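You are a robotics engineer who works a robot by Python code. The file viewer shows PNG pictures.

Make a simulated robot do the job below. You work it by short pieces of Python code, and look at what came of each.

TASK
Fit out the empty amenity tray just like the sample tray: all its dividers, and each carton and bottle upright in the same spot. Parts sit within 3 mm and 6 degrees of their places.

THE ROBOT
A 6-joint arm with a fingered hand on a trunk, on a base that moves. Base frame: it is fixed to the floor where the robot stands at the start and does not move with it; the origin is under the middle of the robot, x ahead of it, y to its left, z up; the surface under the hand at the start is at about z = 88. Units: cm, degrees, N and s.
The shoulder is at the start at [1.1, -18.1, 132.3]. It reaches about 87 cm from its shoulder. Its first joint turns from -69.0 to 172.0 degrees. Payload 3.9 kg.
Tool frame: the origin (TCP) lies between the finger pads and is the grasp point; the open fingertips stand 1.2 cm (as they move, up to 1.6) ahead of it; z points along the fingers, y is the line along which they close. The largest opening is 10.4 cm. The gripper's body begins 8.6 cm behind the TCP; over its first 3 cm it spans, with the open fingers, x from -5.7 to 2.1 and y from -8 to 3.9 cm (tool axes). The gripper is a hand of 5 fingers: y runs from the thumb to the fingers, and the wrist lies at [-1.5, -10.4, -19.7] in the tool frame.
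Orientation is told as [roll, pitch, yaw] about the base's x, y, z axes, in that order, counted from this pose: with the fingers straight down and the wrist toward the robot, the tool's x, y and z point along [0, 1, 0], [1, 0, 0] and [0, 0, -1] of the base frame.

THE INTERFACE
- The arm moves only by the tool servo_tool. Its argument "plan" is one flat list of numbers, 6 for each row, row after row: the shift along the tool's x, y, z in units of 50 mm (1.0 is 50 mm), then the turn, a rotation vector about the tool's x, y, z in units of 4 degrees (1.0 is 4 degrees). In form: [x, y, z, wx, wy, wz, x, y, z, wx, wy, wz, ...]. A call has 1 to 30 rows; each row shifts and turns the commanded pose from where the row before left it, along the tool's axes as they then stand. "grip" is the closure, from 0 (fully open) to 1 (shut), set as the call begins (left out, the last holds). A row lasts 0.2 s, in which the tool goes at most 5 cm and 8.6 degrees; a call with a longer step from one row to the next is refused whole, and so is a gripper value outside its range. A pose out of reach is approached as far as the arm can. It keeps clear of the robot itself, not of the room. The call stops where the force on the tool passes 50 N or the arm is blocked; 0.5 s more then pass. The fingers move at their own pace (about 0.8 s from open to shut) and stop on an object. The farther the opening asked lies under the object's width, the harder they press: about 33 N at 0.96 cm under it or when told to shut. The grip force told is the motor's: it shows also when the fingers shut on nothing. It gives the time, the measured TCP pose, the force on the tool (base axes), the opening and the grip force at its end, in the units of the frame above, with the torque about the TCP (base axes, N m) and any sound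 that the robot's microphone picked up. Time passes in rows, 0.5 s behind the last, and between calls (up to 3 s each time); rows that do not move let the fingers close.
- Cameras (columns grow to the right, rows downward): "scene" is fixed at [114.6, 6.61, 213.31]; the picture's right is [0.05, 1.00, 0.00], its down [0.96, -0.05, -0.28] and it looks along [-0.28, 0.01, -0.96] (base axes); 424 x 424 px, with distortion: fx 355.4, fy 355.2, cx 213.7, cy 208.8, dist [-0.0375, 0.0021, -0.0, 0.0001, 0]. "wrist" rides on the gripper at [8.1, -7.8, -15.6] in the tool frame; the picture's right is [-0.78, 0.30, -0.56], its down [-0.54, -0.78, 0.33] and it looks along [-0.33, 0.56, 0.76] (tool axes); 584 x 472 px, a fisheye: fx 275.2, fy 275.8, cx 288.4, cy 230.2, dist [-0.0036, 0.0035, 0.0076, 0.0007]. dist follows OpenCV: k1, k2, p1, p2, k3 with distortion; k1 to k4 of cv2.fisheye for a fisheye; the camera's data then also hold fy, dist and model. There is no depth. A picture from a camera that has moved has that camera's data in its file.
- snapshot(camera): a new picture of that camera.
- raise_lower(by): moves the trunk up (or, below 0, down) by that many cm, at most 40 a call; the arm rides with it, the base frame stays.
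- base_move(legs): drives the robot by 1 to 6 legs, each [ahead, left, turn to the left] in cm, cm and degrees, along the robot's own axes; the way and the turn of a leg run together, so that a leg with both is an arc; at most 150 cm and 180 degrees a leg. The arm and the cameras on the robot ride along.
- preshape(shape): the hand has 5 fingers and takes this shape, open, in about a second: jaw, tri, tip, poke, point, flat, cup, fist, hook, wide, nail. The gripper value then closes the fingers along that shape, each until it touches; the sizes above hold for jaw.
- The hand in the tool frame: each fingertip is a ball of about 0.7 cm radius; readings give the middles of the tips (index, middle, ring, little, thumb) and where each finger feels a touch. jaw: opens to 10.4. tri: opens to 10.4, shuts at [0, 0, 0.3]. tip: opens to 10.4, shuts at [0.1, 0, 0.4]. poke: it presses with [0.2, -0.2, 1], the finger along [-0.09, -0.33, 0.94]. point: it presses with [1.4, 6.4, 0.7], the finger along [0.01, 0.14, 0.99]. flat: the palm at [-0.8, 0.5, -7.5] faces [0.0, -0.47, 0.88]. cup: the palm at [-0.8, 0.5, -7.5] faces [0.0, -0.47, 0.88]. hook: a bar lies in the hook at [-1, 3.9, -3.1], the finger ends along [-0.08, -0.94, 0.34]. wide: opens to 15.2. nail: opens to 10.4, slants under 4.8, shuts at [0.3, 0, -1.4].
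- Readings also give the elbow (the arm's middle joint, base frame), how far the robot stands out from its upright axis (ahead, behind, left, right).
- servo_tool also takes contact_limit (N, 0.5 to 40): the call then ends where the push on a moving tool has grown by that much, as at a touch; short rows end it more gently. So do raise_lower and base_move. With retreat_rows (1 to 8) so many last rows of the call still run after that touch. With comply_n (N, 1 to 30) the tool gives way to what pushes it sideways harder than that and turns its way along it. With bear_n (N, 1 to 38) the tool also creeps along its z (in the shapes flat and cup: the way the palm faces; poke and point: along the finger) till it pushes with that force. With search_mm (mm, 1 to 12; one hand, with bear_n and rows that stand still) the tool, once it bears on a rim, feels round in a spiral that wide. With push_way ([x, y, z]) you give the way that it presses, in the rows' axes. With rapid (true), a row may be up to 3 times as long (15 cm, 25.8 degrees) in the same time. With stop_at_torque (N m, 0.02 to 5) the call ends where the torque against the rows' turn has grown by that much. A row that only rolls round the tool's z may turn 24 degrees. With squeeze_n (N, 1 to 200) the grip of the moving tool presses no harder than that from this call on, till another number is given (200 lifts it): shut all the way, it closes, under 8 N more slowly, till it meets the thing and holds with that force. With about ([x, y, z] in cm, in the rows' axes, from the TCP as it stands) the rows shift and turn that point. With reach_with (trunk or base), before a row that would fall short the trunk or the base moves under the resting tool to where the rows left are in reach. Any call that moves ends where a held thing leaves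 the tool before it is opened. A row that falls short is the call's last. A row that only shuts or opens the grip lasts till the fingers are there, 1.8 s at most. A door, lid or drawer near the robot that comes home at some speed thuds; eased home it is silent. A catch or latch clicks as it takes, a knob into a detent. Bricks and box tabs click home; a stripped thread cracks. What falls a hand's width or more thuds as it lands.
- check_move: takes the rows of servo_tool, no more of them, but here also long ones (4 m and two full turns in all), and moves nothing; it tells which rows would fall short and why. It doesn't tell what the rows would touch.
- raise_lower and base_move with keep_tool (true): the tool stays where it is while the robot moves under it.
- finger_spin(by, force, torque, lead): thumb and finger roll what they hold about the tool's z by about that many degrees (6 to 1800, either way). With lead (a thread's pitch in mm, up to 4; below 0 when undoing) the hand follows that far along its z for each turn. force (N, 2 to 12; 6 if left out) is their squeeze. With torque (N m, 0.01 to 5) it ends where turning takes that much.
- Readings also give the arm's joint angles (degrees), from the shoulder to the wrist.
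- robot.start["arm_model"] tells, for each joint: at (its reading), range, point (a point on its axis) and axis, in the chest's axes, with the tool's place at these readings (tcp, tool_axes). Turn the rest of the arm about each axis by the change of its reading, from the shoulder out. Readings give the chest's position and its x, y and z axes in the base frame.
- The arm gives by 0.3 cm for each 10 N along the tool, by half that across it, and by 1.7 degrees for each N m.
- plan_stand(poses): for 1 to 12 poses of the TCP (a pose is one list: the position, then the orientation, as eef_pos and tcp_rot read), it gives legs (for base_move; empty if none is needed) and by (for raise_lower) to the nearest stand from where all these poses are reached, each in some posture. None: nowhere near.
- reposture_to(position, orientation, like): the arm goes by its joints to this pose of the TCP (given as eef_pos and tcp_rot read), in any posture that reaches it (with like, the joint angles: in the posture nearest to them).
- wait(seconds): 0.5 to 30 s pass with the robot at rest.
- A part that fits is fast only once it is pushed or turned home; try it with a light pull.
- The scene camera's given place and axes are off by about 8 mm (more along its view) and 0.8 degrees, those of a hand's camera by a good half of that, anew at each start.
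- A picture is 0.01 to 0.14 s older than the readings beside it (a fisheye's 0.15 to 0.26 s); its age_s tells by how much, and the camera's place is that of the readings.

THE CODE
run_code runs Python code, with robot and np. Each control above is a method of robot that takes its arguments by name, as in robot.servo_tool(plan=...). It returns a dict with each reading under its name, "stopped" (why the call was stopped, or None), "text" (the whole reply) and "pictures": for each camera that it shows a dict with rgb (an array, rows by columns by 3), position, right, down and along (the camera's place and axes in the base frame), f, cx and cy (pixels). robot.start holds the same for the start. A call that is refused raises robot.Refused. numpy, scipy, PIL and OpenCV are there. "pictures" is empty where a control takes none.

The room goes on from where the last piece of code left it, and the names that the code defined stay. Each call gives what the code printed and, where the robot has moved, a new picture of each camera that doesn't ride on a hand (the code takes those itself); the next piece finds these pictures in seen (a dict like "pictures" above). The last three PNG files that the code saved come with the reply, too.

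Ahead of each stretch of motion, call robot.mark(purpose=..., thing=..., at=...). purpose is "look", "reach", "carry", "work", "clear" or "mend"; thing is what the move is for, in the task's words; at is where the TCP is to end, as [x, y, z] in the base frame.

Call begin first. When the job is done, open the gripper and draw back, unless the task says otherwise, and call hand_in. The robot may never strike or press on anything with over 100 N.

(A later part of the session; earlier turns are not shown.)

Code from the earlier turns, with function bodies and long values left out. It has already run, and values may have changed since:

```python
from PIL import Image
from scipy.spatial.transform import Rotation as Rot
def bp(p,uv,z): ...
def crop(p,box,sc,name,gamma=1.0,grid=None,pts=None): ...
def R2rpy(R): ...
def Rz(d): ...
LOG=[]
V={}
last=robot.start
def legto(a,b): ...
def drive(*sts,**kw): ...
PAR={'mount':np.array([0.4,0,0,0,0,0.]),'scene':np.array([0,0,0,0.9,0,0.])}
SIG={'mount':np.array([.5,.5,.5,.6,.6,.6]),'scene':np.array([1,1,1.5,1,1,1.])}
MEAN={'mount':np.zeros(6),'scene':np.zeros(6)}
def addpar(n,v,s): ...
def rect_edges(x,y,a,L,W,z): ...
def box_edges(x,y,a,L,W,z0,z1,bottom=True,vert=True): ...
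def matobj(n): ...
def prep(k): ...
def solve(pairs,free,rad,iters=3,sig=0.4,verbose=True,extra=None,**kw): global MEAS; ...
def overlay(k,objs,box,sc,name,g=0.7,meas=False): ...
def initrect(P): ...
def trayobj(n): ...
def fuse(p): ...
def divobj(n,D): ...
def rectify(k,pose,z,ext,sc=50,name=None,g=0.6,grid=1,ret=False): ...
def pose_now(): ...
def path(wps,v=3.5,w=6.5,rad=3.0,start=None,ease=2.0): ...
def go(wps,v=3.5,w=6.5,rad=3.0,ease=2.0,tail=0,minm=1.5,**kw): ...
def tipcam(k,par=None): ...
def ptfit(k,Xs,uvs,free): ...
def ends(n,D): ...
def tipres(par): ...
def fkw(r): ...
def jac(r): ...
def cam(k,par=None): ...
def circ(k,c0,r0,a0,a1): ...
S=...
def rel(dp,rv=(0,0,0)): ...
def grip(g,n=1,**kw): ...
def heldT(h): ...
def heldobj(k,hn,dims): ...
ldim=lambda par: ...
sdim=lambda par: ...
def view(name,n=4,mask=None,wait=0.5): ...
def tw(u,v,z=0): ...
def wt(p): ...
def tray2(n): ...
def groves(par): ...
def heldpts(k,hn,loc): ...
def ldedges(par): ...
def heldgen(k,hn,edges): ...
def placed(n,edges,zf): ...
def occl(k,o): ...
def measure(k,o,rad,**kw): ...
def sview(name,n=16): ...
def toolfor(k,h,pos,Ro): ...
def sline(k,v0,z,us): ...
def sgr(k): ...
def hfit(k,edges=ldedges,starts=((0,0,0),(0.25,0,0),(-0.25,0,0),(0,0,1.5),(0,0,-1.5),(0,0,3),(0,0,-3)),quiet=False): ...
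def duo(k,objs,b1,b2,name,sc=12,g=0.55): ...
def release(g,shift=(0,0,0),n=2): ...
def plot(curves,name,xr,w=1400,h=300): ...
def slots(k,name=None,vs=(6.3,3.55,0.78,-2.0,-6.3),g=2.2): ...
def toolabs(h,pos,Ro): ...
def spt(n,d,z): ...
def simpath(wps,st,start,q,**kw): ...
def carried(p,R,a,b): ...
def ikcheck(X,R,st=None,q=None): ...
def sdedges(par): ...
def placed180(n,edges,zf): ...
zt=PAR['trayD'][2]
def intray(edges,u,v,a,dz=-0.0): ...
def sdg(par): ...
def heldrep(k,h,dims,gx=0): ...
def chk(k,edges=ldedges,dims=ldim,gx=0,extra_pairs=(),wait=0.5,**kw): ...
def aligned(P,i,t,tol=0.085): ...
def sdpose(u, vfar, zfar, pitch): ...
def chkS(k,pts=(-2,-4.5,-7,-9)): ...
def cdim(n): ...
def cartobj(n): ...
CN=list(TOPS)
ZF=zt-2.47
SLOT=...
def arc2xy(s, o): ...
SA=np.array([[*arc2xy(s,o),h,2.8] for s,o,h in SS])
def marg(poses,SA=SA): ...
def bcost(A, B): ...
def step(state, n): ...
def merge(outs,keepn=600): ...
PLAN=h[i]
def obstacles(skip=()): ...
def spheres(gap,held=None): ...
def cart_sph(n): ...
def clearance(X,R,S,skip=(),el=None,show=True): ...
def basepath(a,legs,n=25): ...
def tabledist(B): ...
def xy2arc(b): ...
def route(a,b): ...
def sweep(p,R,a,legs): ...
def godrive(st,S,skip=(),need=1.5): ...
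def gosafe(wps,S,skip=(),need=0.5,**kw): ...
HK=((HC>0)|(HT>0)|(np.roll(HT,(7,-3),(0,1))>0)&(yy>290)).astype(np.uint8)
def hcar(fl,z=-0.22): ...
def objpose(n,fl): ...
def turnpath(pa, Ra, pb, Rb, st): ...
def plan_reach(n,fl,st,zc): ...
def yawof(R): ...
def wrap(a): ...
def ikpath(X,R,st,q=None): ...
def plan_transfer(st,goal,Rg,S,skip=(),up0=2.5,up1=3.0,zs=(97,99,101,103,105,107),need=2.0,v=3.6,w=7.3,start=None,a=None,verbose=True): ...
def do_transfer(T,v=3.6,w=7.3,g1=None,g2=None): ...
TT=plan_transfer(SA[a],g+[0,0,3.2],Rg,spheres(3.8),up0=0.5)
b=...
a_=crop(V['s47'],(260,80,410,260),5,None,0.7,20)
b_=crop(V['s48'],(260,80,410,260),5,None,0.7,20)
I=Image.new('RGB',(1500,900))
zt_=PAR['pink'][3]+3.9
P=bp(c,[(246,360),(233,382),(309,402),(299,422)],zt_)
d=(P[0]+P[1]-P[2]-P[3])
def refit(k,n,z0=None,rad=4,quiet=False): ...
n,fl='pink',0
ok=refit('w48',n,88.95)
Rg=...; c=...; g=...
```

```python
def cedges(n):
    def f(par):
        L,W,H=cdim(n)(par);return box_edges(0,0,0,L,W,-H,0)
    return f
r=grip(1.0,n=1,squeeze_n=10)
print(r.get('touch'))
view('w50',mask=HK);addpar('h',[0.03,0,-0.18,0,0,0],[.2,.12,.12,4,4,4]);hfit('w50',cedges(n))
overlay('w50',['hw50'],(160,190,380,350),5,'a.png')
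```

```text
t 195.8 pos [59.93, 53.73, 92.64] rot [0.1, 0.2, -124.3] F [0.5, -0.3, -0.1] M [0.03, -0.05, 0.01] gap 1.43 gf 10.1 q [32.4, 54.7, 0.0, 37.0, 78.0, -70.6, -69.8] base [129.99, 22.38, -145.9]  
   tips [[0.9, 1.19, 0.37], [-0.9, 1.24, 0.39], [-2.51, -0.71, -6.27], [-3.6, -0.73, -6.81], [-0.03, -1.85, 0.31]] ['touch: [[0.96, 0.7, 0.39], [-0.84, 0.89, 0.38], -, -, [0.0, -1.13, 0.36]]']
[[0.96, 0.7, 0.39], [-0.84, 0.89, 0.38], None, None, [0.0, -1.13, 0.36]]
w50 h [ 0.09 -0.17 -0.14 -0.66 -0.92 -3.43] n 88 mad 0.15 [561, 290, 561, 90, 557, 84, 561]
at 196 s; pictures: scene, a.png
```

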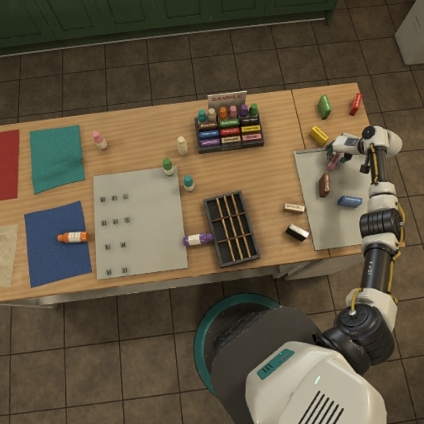

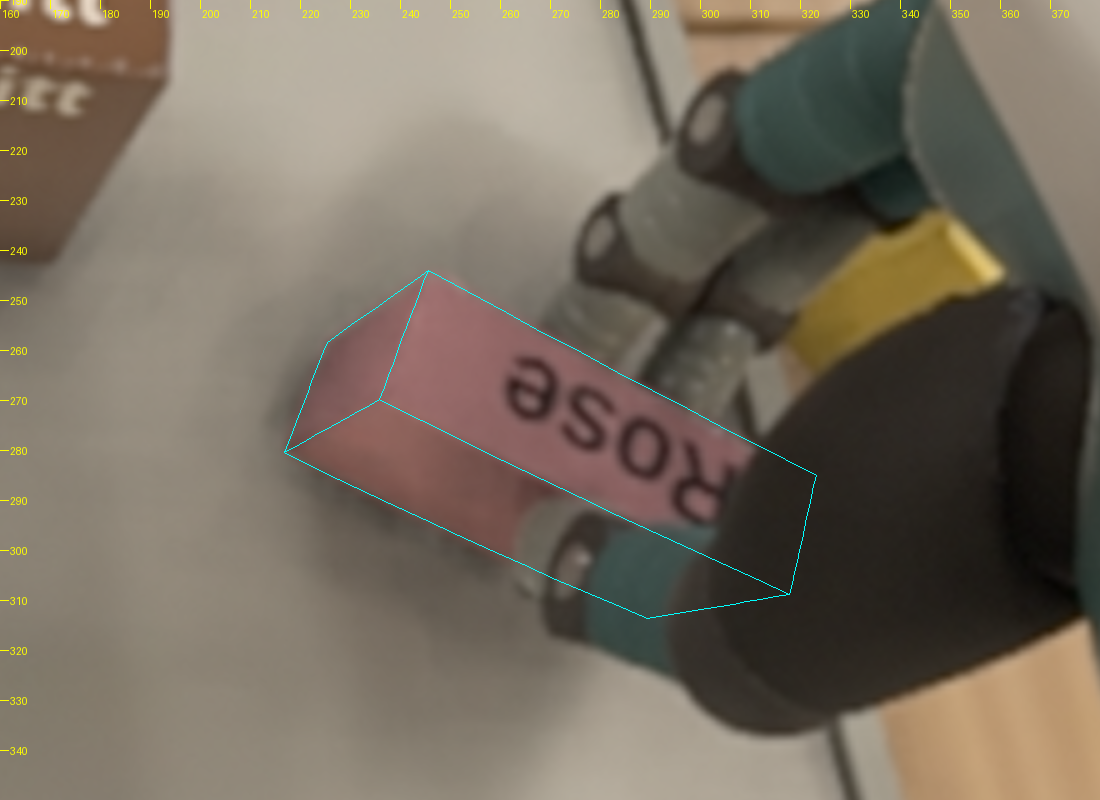

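```python
def slotpose(n,fl,dz=0.,du=0.,dv=0.):
    u,v=SLOT[n];return tw(u+du,v+dv,0)*[1,1,0]+[0,0,ZF+cdim(n)(PAR)[2]+dz],Rz(PAR['tray'][2]+180+fl)
HOV=zt+0.8-ZF
print(tw(0,0,0),ZF,zt,SA[b])
gp,Rp=toolabs(PAR['h'],*slotpose(n,fl,HOV));print(gp,R2rpy(Rp))
S=spheres(1.9,cart_sph(n))
TT=plan_transfer(SA[b],gp,Rp,S,skip=(n,),up0=3,up1=1.5,zs=(98,99,100,101,102,103,105,107))
print(TT[1],TT[3])
```

```text
Traceback (most recent call last):
  File "code99", line 5, in <module>
    print(tw(0,0,0),ZF,zt,SA[b])
                          ~~^^^
IndexError: too many indices for array: array is 2-dimensional, but 4 were indexed
at 196 s; pictures: none, as the robot has not moved
```

```python
PL={p[0]:(p[1],SA[p[2]].copy(),SA[p[3]].copy()) for p in PLAN}
gp,Rp=toolabs(PAR['h'],*slotpose(n,fl,HOV));print(gp,R2rpy(Rp),tw(0,0,0),ZF,zt)
S=spheres(1.9,cart_sph(n))
TT=plan_transfer(PL[n][2],gp,Rp,S,skip=(n,),up0=3,up1=1.5,zs=(98,99,100,101,102,103,105,107))
print([(p.round(1),R2rpy(R).round(0)) for p,R in TT[1]+TT[3]])
```

```text
[75.36 17.18 96.07] [ 0.9   0.69 98.16] [84.01 13.73  0.  ] 89.04996124021132 91.51996124021132
   transfer z,t,fw,margin,clear,rows (99, 1.0, 0, 15, 2.7, 20, 3) legs [[-0.0, 25.0, -18.0]]
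[(array([60. , 53.8, 97.5]), array([   0.,    0., -124.])), (array([62.4, 18.8, 99. ]), array([  0.,   0., 116.])), (array([75.4, 17.2, 97.6]), array([ 1.,  1., 98.])), (array([75.4, 17.2, 96.1]), array([ 1.,  1., 98.]))]
at 196 s; pictures: none, as the robot has not moved
```

```python
def chkC(k,n,fl,extra=('D1','D2','D3','E1','E2'),wait=0.5):
    view(k,mask=HK,wait=wait);MEAN['h']=PAR['h'].copy();hfit(k,cedges(n),starts=((0,0,0),(0,0,2),(0,0,-2),(0,0.15,0),(0,-0.15,0)));V[k]['occ']=occl(k,'h'+k)
    SIG['v_'+k][:]=[.15,.15,.1,.1,.1,.3]
    res=solve([(k,'tray')],['v_'+k],2,iters=3,step=3,endm=1.5,verbose=False);r=res[k,'tray'];print('  view',PAR['v_'+k].round(2),len(r),'mad %.2f'%np.median(np.abs(r)),'F',last.get('mean force'))
    t,Rl=heldT(PAR['h']);c=cam(k);Rw=c['R']@Rl;H=cdim(n)(PAR)[2];top=c['tcp']+c['R']@t;bot=top-H*Rw[:,2]
    e=np.degrees(Rot.from_matrix(Rz(PAR['tray'][2]).T@Rw@Rz(180+fl).T).as_rotvec())
    o=np.r_[SLOT[n],0];print('  top',(wt(top)-o).round(2),'bottom',(wt(bot)-o).round(2),'tilt about u,v / yaw',e.round(1))
    return wt(bot)-o,e
robot.mark(purpose='carry',thing='pink carton',at=[float(x) for x in gp-[0,0,HOV]])
do_transfer(TT)
chkC('w51',n,fl)
overlay('w51',['hw51','tray','D1','D2','D3','E1','E2'],(60,100,400,400),4,'a.png')
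```

```text
t 201.5 pos [62.19, 18.87, 98.98] rot [-0.1, -0.2, 116.1] F [0.5, 0.0, -1.2] M [0.02, -0.02, -0.03] gap 1.41 gf 10.3 q [49.7, 1.1, 0.0, 44.6, -36.5, -97.6, 93.1] base [129.99, 22.38, -145.9]  
   rows 20 margin 15 off [-0.18  0.08 -0.02] [ 0.22 -0.   -0.16]
t 204.1 pos [75.43, 17.16, 98.92] rot [0.3, -0.1, 97.9] F [-0.9, 0.8, 0.5] M [-0.03, 0.03, 0.02] gap 1.41 gf 9.5 q [49.2, 1.2, 0.0, 45.3, -36.5, -97.6, 93.1] base [141.31, -0.04, -164.4]  
t 205.1 pos [75.32, 17.2, 95.92] rot [0.7, 0.7, 97.8] F [0.9, 0.1, 0.6] M [0.0, 0.01, 0.03] gap 1.41 gf 10.1 q [48.6, 1.3, 0.0, 41.4, -35.4, -93.4, 96.1] base [141.3, -0.03, -164.4]  
   rows 3 margin 18 off [-0.04  0.02 -0.15] [ 0.02 -0.2  -0.35]
w51 h [ 0.05 -0.25 -0.14 -1.23  0.64 -2.22] n 90 mad 0.20 [728, 728, 728, 728, 728]
  view [ 0.05 -0.07  0.03  0.    0.07  0.1 ] 313 mad 0.12 F [-0.22, 0.01, -0.63]
  top [ 0.01 -0.12 96.13] bottom [-0.09 -0.08 92.24] tilt about u,v / yaw [ 0.5  1.4 -1.4]
at 206 s; pictures: scene, a.png
```

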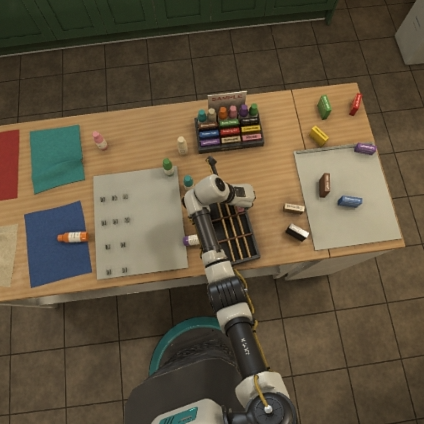

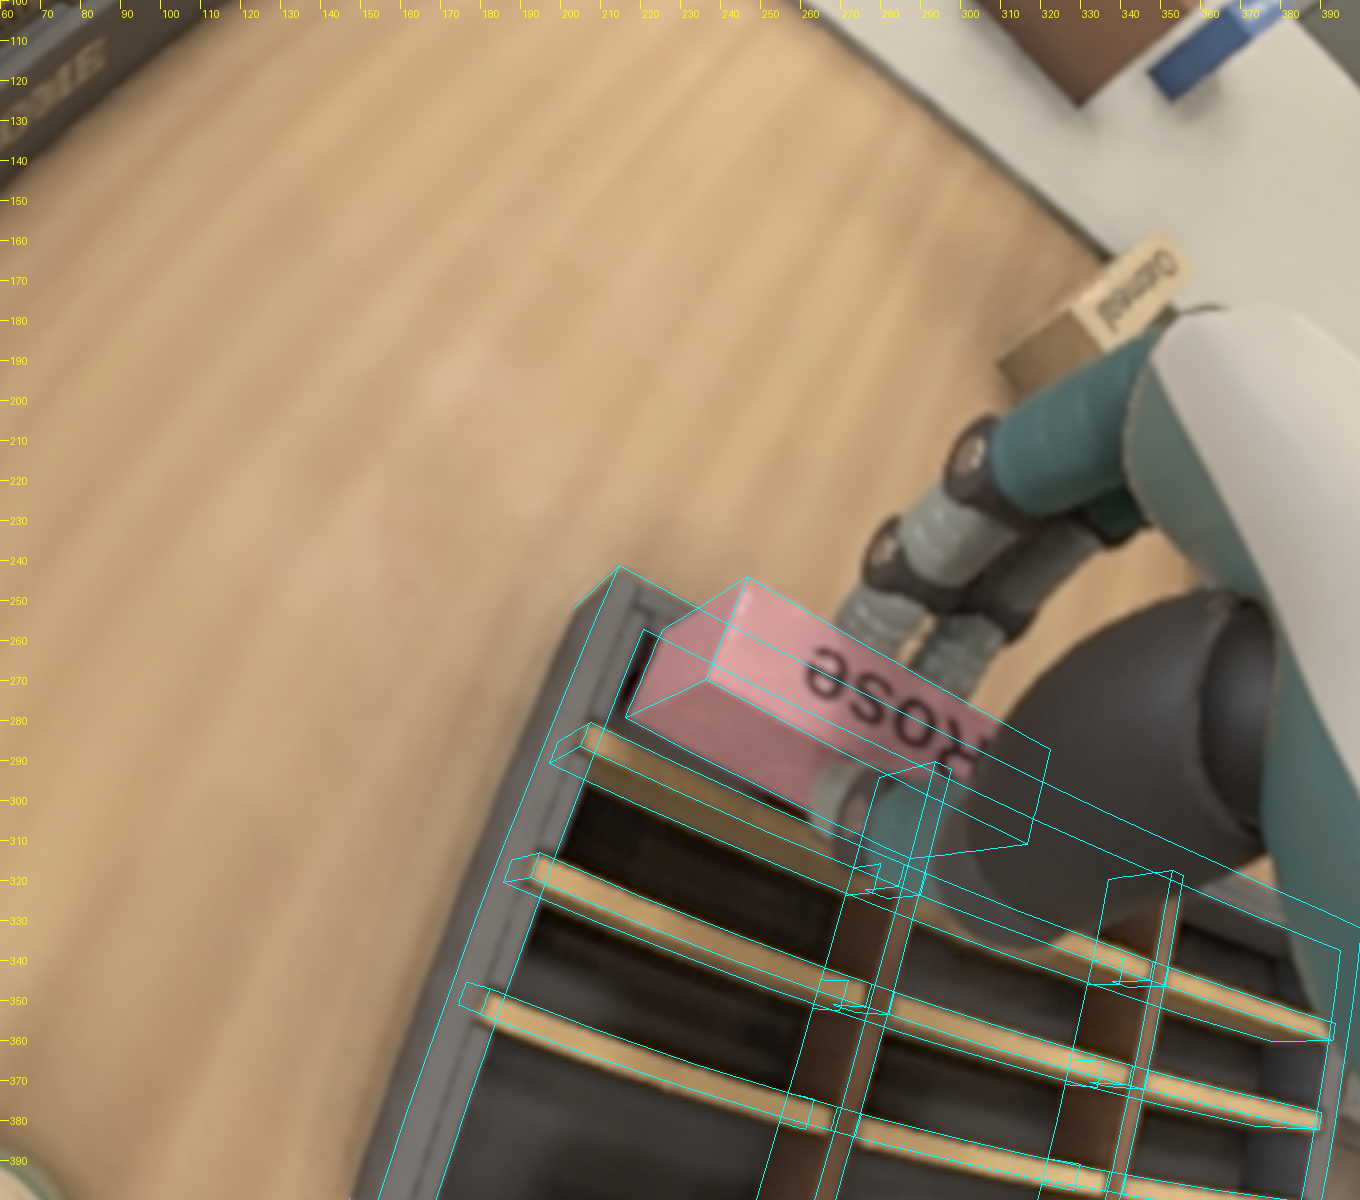

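```python
def insertC(k,n,fl,du=0,dv=0,lim=4,over=0.1):
    h=PAR['h'];w1=toolfor(k,h,*slotpose(n,fl,zt-ZF+0.3,du,dv));w2=toolfor(k,h,*slotpose(n,fl,-over,du,dv))
    r=go([w1,w2],v=0.7,w=2,rad=0.15,ease=1,contact_limit=lim);print('   dz to go %.2f'%(r['eef_pos'][2]-w2[0][2]-over));return r
r=insertC('w51',n,fl)
chkC('w52',n,fl)
overlay('w52',['hw52','tray'],(160,190,380,350),5,'a.png')
```

```text
t 207.6 pos [75.22, 17.18, 92.75] rot [-0.2, 0.9, 99.4] F [-1.2, 0.4, -0.3] M [0.02, 0.0, 0.02] gap 1.41 gf 10.0 q [49.3, 1.5, 0.0, 34.2, -35.0, -87.9, 97.9] base [141.3, -0.03, -164.4]  
   rows 7 margin 9 off [-0.05 -0.14  0.08] [0.24 0.58 0.13]
   dz to go -0.02
w52 h [ 0.09 -0.27 -0.18 -2.84  2.21 -2.57] n 89 mad 0.10 [697, 773, 775, 773, 773]
  view [ 0.11 -0.    0.04 -0.    0.12  0.07] 332 mad 0.11 F [-0.4, 0.23, 0.86]
  top [-0.06 -0.03 92.99] bottom [-0.19  0.1  89.11] tilt about u,v / yaw [1.9 2.  0.5]
at 208 s; pictures: scene, a.png
```

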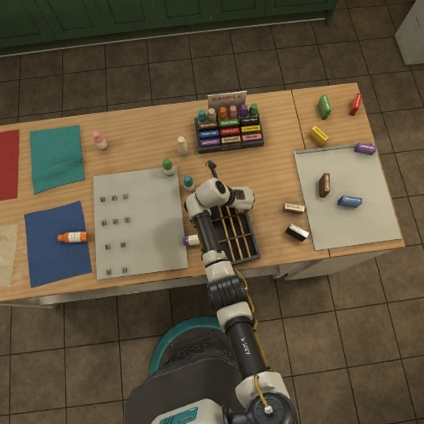

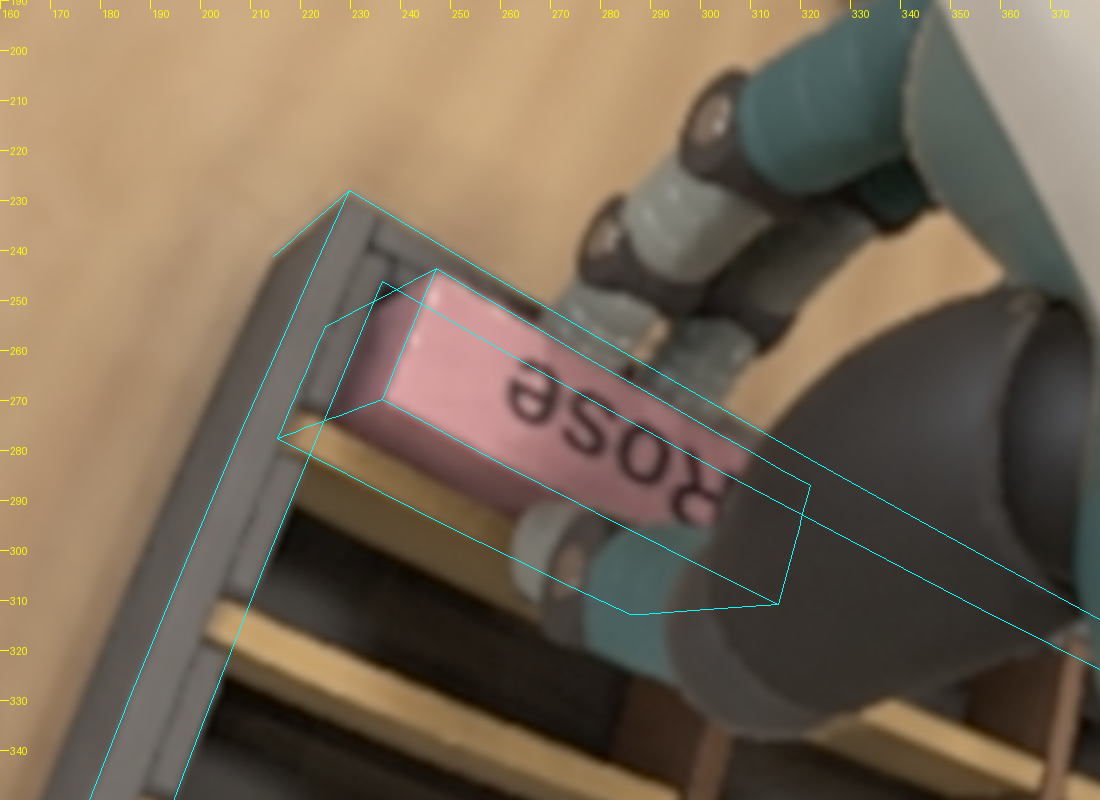

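```python
def setplaced(n):
    p=tw(*SLOT[n],0);addpar(n,[p[0],p[1],PAR['tray'][2]+180,ZF],[.2,.2,2,.1])
def toreach(n,fl,st,hov=2.8,up0=2.2,**kw):
    g,Rg=toolabs(hcar(fl),*objpose(n,fl))
    return g,Rg,plan_transfer(st,g+[0,0,hov],Rg,spheres(3.8),up0=up0,up1=1.0,zs=(97,98,99,100,101,102,103,105,107),**kw)
robot.mark(purpose='clear',thing='pink carton',at=[float(x) for x in pose_now()[0]+[0,0,3]])
release(0.70)
view('w53',mask=HK);setplaced('pink');refit('w53','pink',rad=2);print(wt(np.r_[PAR['pink'][:2],0]))
overlay('w53',['pink','tray'],(160,190,380,350),5,'a.png')
n='yellow';fl=PL[n][0];g,Rg,TT=toreach(n,fl,PL[n][1])
```

```text
t 209.6 pos [75.2, 17.21, 92.73] rot [-0.5, 1.0, 99.4] F [-0.1, -0.2, 0.0] M [0.0, -0.02, -0.02] gap 3.19 gf 0.0 q [49.4, 1.6, 0.0, 34.0, -34.9, -87.9, 97.9] base [141.3, -0.03, -164.4]  
   touch None
   pink [ 75.19  17.07 192.97  89.05] d [-0.12  0.07  1.39  0.  ] n 87 good 47 mad 0.40
[-7.97  5.04  0.  ]
   transfer z,t,fw,margin,clear,rows (98, 1.0, 0, 15, 2.0, 19, 2) legs [[-3.0, -26.0, 36.0]]
at 210 s; pictures: scene, a.png
```

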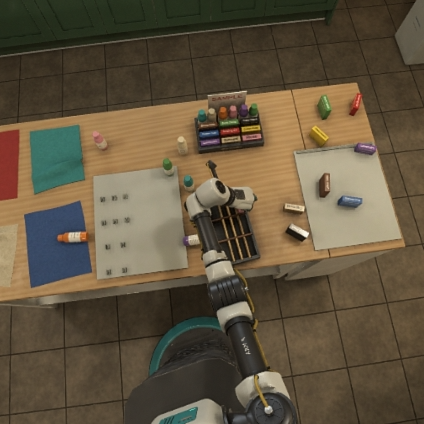

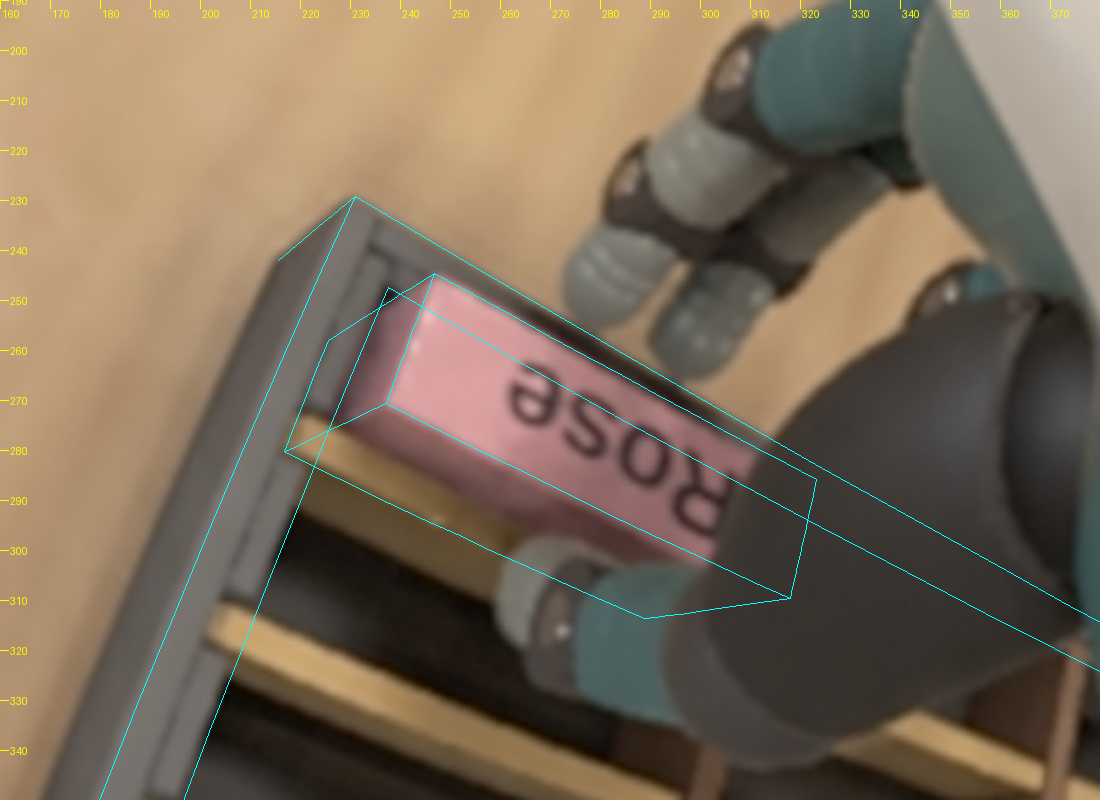

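```python
NV=[53]
def nk(): NV[0]+=1;return 'w%d'%NV[0]
def reachC(n):
    robot.mark(purpose='reach',thing=n+' carton',at=[float(x) for x in g])
    do_transfer(TT,g2=0.62);k=nk();view(k,mask=HK);ok=refit(k,n);overlay(k,[m for m in CN if np.linalg.norm(PAR[m][:2]-PAR[n][:2])<22],(60,100,440,440),3,'a.png');return ok
def graspC(n,z=-0.22):
    fl=PL[n][0];g,Rg=toolabs(hcar(fl,z),*objpose(n,fl));r=go([(g,Rg)],v=1.2,contact_limit=5);assert not r['stopped']
    k=nk();view(k,mask=HK);ok=refit(k,n,rad=3);c=cam(k);t=c['R'].T@(objpose(n,fl)[0]-c['tcp']);print('top centre in tool',t.round(2))
    assert abs(t[1])<0.4 and abs(t[0])<0.6 and -0.45<t[2]<0.0,'off'
    r=grip(1.0,n=1,squeeze_n=10);k=nk();view(k,mask=HK);addpar('h',[t[0],-0.15,t[2],0,0,-2],[.2,.12,.12,4,4,4]);hfit(k,cedges(n))
    overlay(k,['h'+k],(160,190,380,350),5,'b.png');assert 1.2<last['finger_gap']<2.1
print(reachC(n))
```

```text
t 214.8 pos [92.45, 69.13, 97.92] rot [0.0, 0.2, 93.1] F [-0.6, -1.2, -0.5] M [-0.03, 0.02, 0.0] gap 3.2 gf 0.0 q [9.2, 61.7, 0.0, 54.7, 24.5, -72.7, 80.2] base [141.3, -0.03, -164.4]  
   rows 19 margin 11 off [-0.28  0.01 -0.08] [-0.2  -0.01  0.37]
t 217.9 pos [49.3, 49.68, 97.81] rot [-0.1, 0.2, 129.0] F [0.9, 0.1, -0.6] M [0.04, -0.01, 0.02] gap 3.2 gf 0.1 q [9.2, 61.8, 0.0, 54.6, 24.6, -72.7, 80.3] base [129.54, 21.97, -128.1]  
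t 218.9 pos [49.97, 49.52, 95.97] rot [-0.1, 0.1, 129.1] F [-0.4, -1.3, 0.0] M [0.0, 0.02, -0.01] gap 3.82 gf 0.2 q [8.4, 60.1, 0.0, 54.0, 23.3, -71.2, 81.3] base [129.54, 21.97, -128.1]  
   rows 2 margin 19 off [ 0.27 -0.1  -0.09] [-0.01 -0.14 -0.03]
   yellow [ 49.63  49.64 219.2   88.15] d [-0.09  0.04  0.07 -0.08] n 110 good 99 mad 0.21
True
at 219 s; pictures: scene, a.png
```

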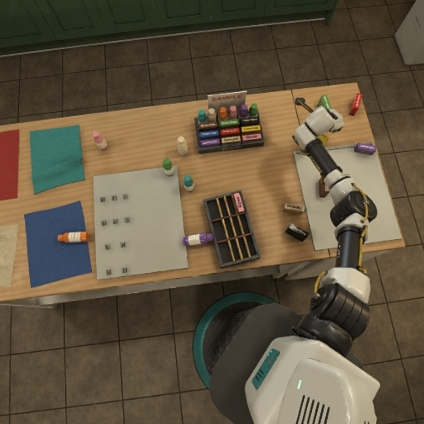

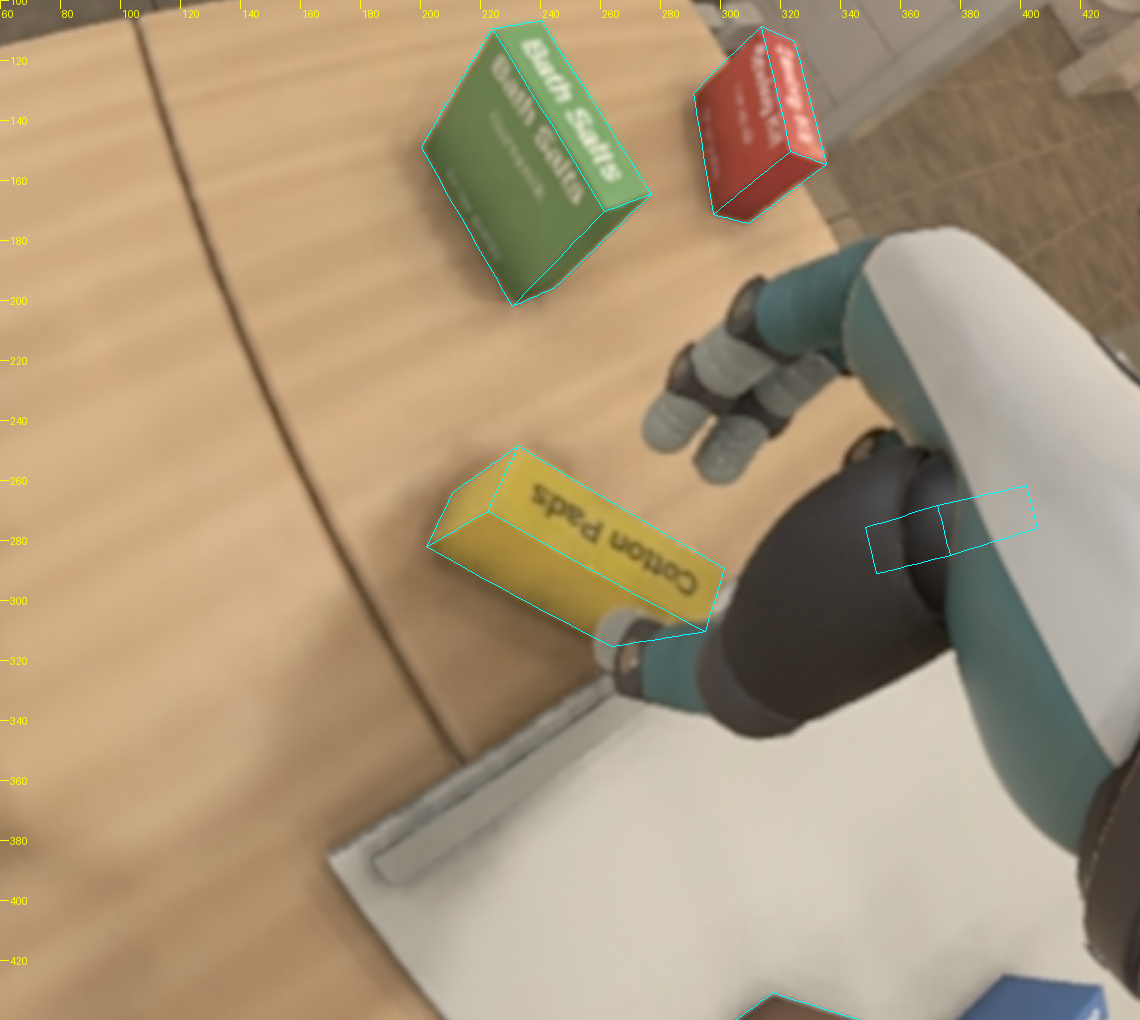

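```python
graspC(n,z=-0.12)
def plancarry(n,st=None,**kw):
    global gp,Rp,TT
    fl=PL[n][0];gp,Rp=toolabs(PAR['h'],*slotpose(n,fl,HOV))
    TT=plan_transfer(PL[n][2] if st is None else st,gp,Rp,spheres(1.9,cart_sph(n)),skip=(n,),up0=3,up1=1.5,zs=(98,99,100,101,102,103,104,105,106,107,109),**kw)
    print([(p.round(1),R2rpy(R).round(0)) for p,R in TT[1]+TT[3]])
plancarry(n)
```

```text
t 221.3 pos [49.63, 49.63, 93.2] rot [0.2, 0.0, 129.2] F [1.0, -0.6, 0.3] M [0.01, 0.0, -0.02] gap 3.85 gf 0.0 q [14.3, 55.7, 0.0, 45.5, 17.6, -66.2, 78.5] base [129.54, 21.97, -128.1]  
   rows 5 margin 20 off [ 0.02 -0.03 -0.08] [-0.13  0.15 -0.  ]
   yellow [ 49.64  49.65 219.31  88.13] d [ 0.    0.01  0.11 -0.02] n 101 good 86 mad 0.13
top centre in tool [-0.03 -0.05 -0.03]
t 223.1 pos [49.64, 49.68, 93.25] rot [0.2, 0.0, 129.2] F [0.0, 0.0, 0.6] M [0.02, 0.01, 0.0] gap 1.45 gf 10.3 q [14.2, 55.8, 0.0, 45.6, 17.7, -66.2, 78.6] base [129.54, 21.97, -128.1]  
   tips [[0.88, 1.53, 0.42], [-0.87, 1.63, 0.45], [-2.5, -0.63, -5.7], [-3.65, -0.93, -6.34], [-0.02, -1.49, 0.29]] ['touch: [[0.94, 0.99, 0.46], [-0.92, 1.02, 0.36], -, -, [0.08, -0.98, 0.29]]']
w56 h [-0.09  0.02 -0.09  1.43  0.39  0.08] n 101 mad 0.15 [719, 721, 718, 719, 720, 719, 720]
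   transfer z,t,fw,margin,clear,rows (103, 0, 6, 9, 2.0, 6, 19) legs [[1.0, 22.0, -36.0]]
[(array([49.6, 49.7, 96.3]), array([  0.,  -0., 129.])), (array([ 45.9,  44.9, 103. ]), array([  0.,  -0., 129.])), (array([ 75.8,  14.2, 101.5]), array([ -0.,  -1., 102.])), (array([75.8, 14.2, 97.5]), array([ -0.,  -1., 102.]))]
at 224 s; pictures: scene, b.png
```

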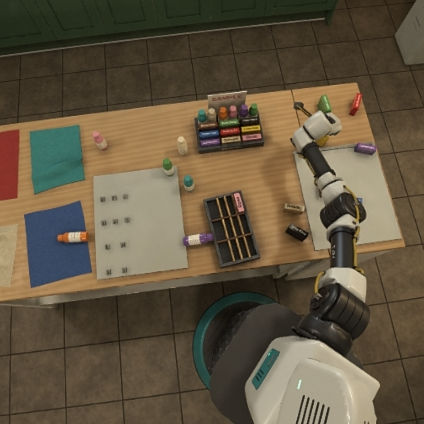

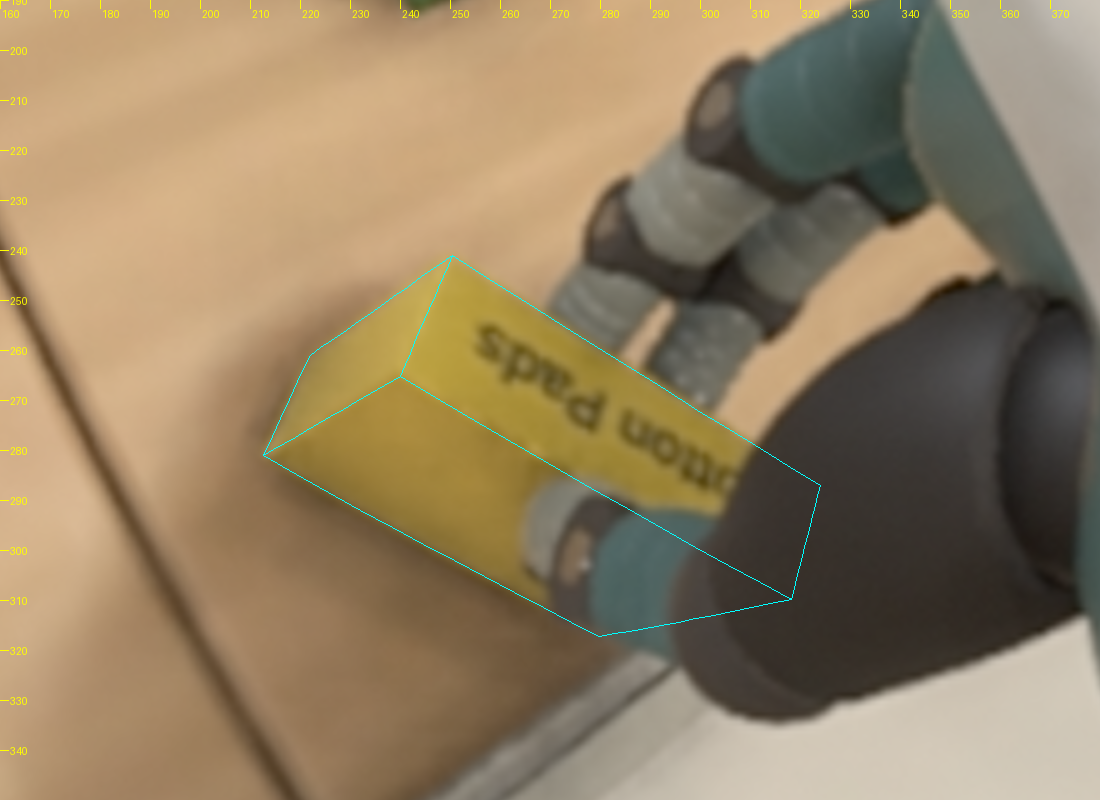

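```python
def carryC(n):
    fl=PL[n][0];robot.mark(purpose='carry',thing=n+' carton',at=[float(x) for x in gp-[0,0,HOV]])
    do_transfer(TT);k=nk();o=chkC(k,n,fl);overlay(k,['h'+k,'tray','D1','D2','D3','E1','E2'],(130,160,400,380),4,'a.png');return k
k=carryC(n)
```

```text
t 225.5 pos [45.87, 44.99, 102.99] rot [0.1, 0.0, 129.2] F [0.8, 0.2, 0.7] M [0.0, 0.01, 0.01] gap 1.47 gf 9.7 q [35.6, 54.3, 0.0, 41.3, 7.0, -76.4, 69.0] base [129.54, 21.97, -128.1]  
   rows 6 margin 18 off [-0.01  0.05 -0.01] [ 0.04 -0.09  0.01]
t 228.2 pos [85.9, 71.26, 102.99] rot [0.2, -0.1, 93.4] F [0.1, 0.5, -0.7] M [0.01, -0.06, -0.03] gap 1.36 gf 9.6 q [35.6, 54.3, 0.0, 41.3, 7.0, -76.4, 69.1] base [140.55, 3.89, -163.8]  
t 233.2 pos [75.89, 14.3, 97.53] rot [-0.3, -1.0, 101.5] F [1.0, 0.2, -1.0] M [-0.01, -0.02, 0.0] gap 1.35 gf 10.0 q [49.4, -5.7, 0.0, 41.5, -41.6, -96.5, 96.4] base [140.55, 3.89, -163.8]  
   rows 19 margin 9 off [0.11 0.07 0.05] [-0.44  0.   -0.16]
w57 h [ 0.    0.03 -0.06  1.42 -0.22  0.2 ] n 100 mad 0.19 [793, 793, 793, 793, 793]
  view [ 0.06 -0.08  0.04  0.02  0.08  0.02] 301 mad 0.17 F [0.19, -0.18, -0.67]
  top [ 0.06  0.06 97.53] bottom [ 0.11  0.03 92.28] tilt about u,v / yaw [-0.3 -0.5 -0.2]
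at 234 s; pictures: scene, a.png
```

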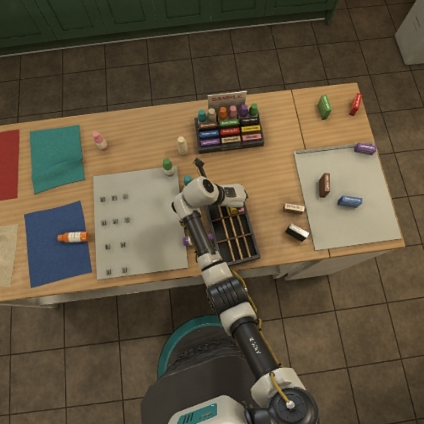

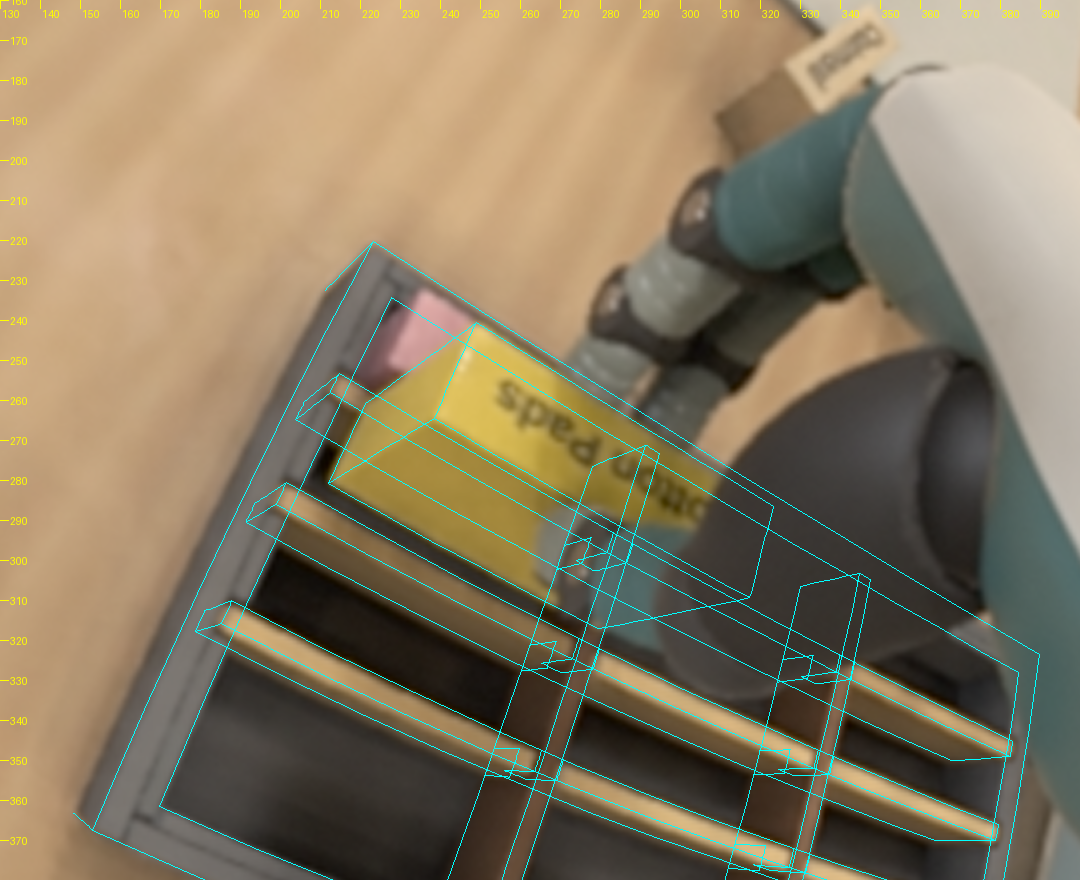

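```python
def placeC(k,n,du=0,dv=0):
    fl=PL[n][0];r=insertC(k,n,fl,du,dv);k=nk();b_,e=chkC(k,n,fl)
    overlay(k,['h'+k,'tray'],(160,190,380,350),5,'a.png')
    if b_[2]>ZF+0.25: print('NOT DOWN');return False
    robot.mark(purpose='clear',thing=n+' carton',at=[float(x) for x in pose_now()[0]+[0,0,3]])
    release(0.72);setplaced(n);return True
if placeC(k,n,dv=-0.02):
    n='purple';fl=PL[n][0];g,Rg,TT=toreach(n,fl,PL[n][1]);print([(p.round(1),R2rpy(R).round(0)) for p,R in TT[1]+TT[3]])
```

```text
t 235.3 pos [75.82, 14.14, 96.28] rot [-0.1, -1.7, 102.0] F [-0.5, -0.8, -0.1] M [0.01, -0.01, -0.01] gap 1.28 gf 10.0 q [49.1, -5.9, 0.0, 39.4, -42.2, -94.4, 97.8] base [140.55, 3.89, -163.8] STOP stopped in row 4: the force on the tool changed by as much as was asked; the commanded pose now lies on the row's line, as far along as the tool got
   rows 6 margin 13 off [-0.   -0.16  2.18] [ 0.36 -0.17  0.23]
   dz to go 2.08
w58 h [ 0.11 -0.08  0.06 -0.02 -0.28 -1.15] n 79 mad 0.27 [450, 375, 455, 311, 454]
  view [-0.02  0.02 -0.08  0.02  0.05  0.05] 306 mad 0.16 F [0.02, 0.13, 0.08]
  top [-0.14 -0.18 96.2 ] bottom [-0.11 -0.02 90.96] tilt about u,v / yaw [ 1.7 -0.3  1.6]
NOT DOWN
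at 236 s; pictures: scene, a.png
```

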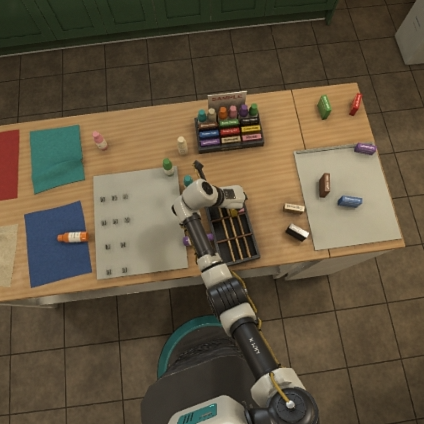

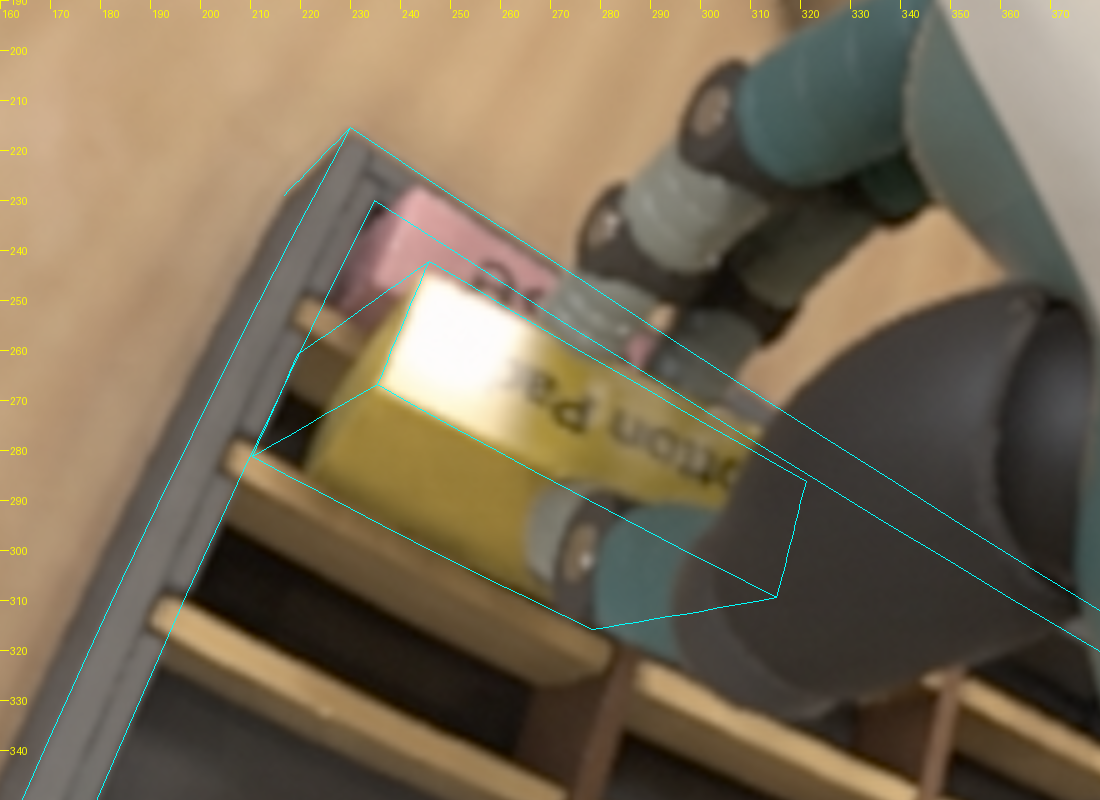

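```python
k='w58';h0=PAR['h'].copy();SIG['h']=np.array([.4,.15,.25,4,12,4])
res=[]
for p in (-12,-8,-4,0,4,8,12):
    PAR['h']=h0+[0,0,0,0,p,0];MEAN['h']=PAR['h'].copy()
    solve([(k,'h'+k)],['h'],3,iters=3,step=2,endm=1.5,verbose=False);r=solve([(k,'h'+k)],['h'],1.2,iters=2,step=2,endm=1.5,verbose=False)[k,'h'+k];m=MEAS[k,'h'+k]
    res.append(((np.exp(-(r/0.4)**2)*np.minimum(m[:,6],12)).sum(),PAR['h'].copy()));print(p,int(res[-1][0]),PAR['h'].round(2),len(r))
PAR['h']=max(res,key=lambda x:x[0])[1]
def corners(k,n):
    t,Rl=heldT(PAR['h']);c=cam(k);Rw=c['R']@Rl;L,W,H=cdim(n)(PAR);top=c['tcp']+c['R']@t
    for sx in(1,-1):
        print('  ',[ (wt(top+Rw@[sx*L/2,sy*W/2,-H])-np.r_[SLOT[n],0]).round(2).tolist() for sy in(1,-1)])
corners(k,n)
overlay(k,['h'+k],(190,210,330,340),8,'a.png',meas=True)
print(last['touch'],last['fingertips'])
```

```text
-12 614 [ 0.    0.07  0.06  1.65 -9.23 -0.33] 84
-8 526 [ 0.   -0.    0.1   0.63 -9.13  1.6 ] 88
-4 485 [ 0.07 -0.05  0.19 -0.1  -0.21 -0.79] 78
0 480 [ 0.07 -0.05  0.19 -0.14 -0.14 -0.78] 79
4 484 [ 0.12 -0.11  0.27 -0.99  3.49  0.07] 86
8 523 [ 0.16 -0.12  0.29 -1.13  5.51 -0.58] 82
12 492 [ 0.31 -0.14  0.2  -1.15 10.64 -1.53] 80
   [[-2.59, -1.04, 90.46], [-2.61, 0.93, 90.47]]
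   [[4.23, -0.96, 91.57], [4.21, 1.01, 91.58]]
[[0.96, 0.98, 0.45], [-0.91, 1.02, 0.23], None, None, [-0.09, -1.03, 0.28]] [[1.06, 1.38, 0.38], [-1.0, 1.45, 0.36], [-2.46, -0.47, -6.64], [-3.68, -0.56, -7.08], [-0.09, -1.36, 0.4]]
at 236 s; pictures: a.png
```

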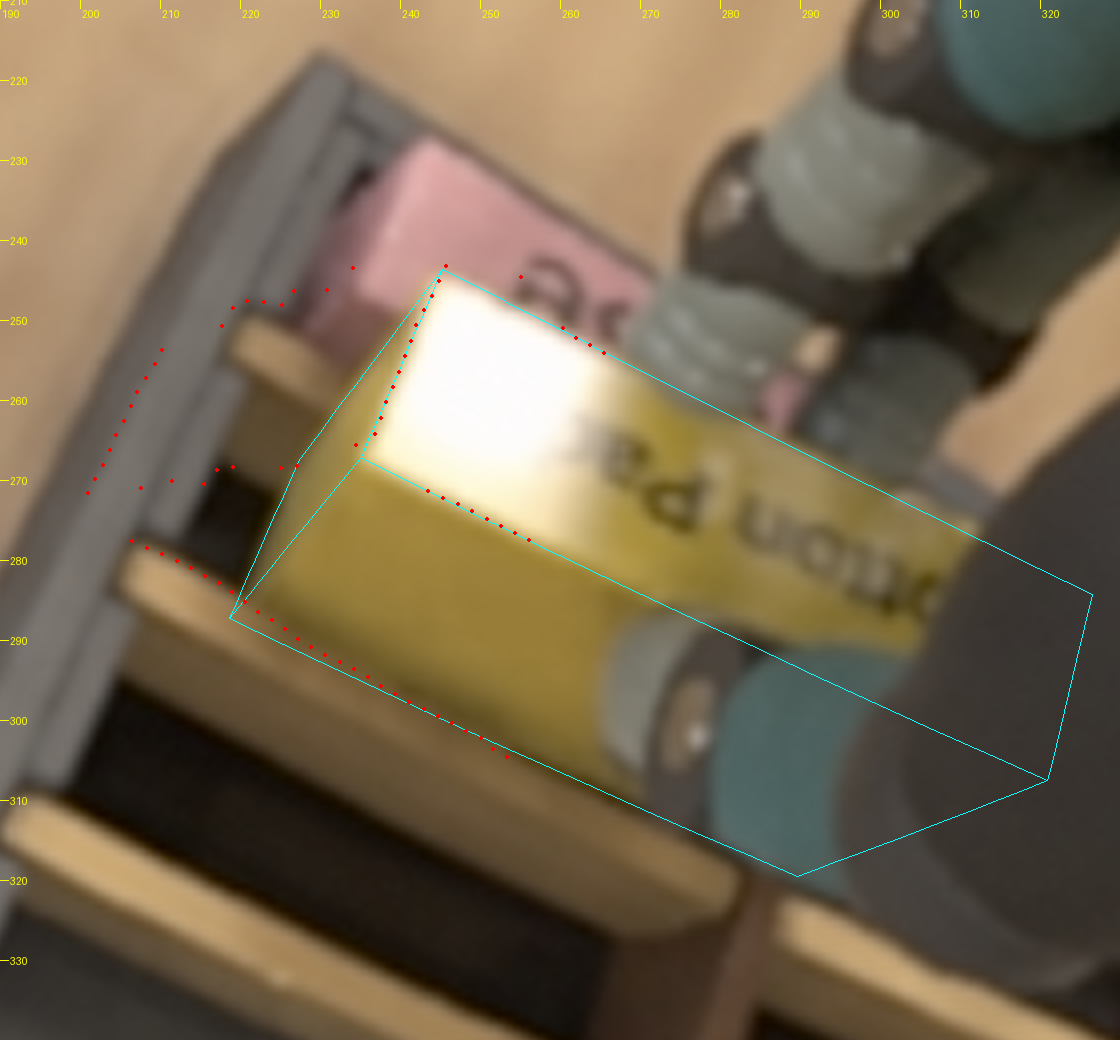

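```python
def botpose(n,fl,du,dv,zb,pitch=0):
    # carton with its bottom centre at (du,dv,zb) from the slot, pitched about the tray's v (+: the +u end is higher)
    u,v=SLOT[n];Rt=Rz(PAR['tray'][2]);Ro=Rt@Rot.from_euler('y',-pitch,degrees=True).as_matrix()@Rz(180+fl)
    return tw(u+du,v+dv,0)*[1,1,0]+[0,0,zb]+Ro[:,2]*cdim(n)(PAR)[2],Ro
h=PAR['h'].copy();fl=0
W=[toolfor('w58',h,*botpose(n,fl,-0.05,0.03,91.3,7)),toolfor('w58',h,*botpose(n,fl,-0.03,0.03,90.55,1.5))]
print([(p.round(2),R2rpy(R).round(1)) for p,R in W],pose_now()[0])
robot.mark(purpose='mend',thing='yellow carton',at=[float(x) for x in W[-1][0]])
r=go(W,v=0.4,w=2,rad=0.1,ease=1,contact_limit=4)
k=nk();SIG['h']=np.array([.3,.15,.2,4,6,4]);chkC(k,n,fl);corners(k,n)
overlay(k,['h'+k],(190,210,330,340),8,'a.png')
```

```text
[(array([75.22, 14.08, 96.65]), array([  2.2,  -1.6, 101.3])), (array([75.74, 14.18, 95.93]), array([  7.7,  -1.6, 101.1]))] [75.88 14.15 96.34]
t 237.5 pos [75.78, 14.31, 95.83] rot [7.5, -1.7, 101.2] F [0.1, 0.6, -0.3] M [0.02, -0.02, -0.02] gap 1.27 gf 10.0 q [42.8, -6.4, 0.0, 49.4, -44.1, -91.5, 100.3] base [140.55, 3.89, -163.8]  
   rows 6 margin 16 off [ 0.04  0.13 -0.1 ] [ 0.13 -0.17  0.08]
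w59 h [ 0.03  0.1   0.04  1.45 -9.68  1.47] n 90 mad 0.11 [809, 809, 803, 809, 806]
  view [ 0.11 -0.1  -0.07  0.01  0.07  0.04] 296 mad 0.18 F [0.12, 0.22, -0.04]
  top [-0.07  0.07 95.82] bottom [ 0.12  0.08 90.58] tilt about u,v / yaw [ 0.2 -2.1 -1.7]
   [[-3.36, -0.8, 90.45], [-3.3, 1.17, 90.46]]
   [[3.55, -1.01, 90.7], [3.6, 0.96, 90.71]]
at 238 s; pictures: scene, a.png
```

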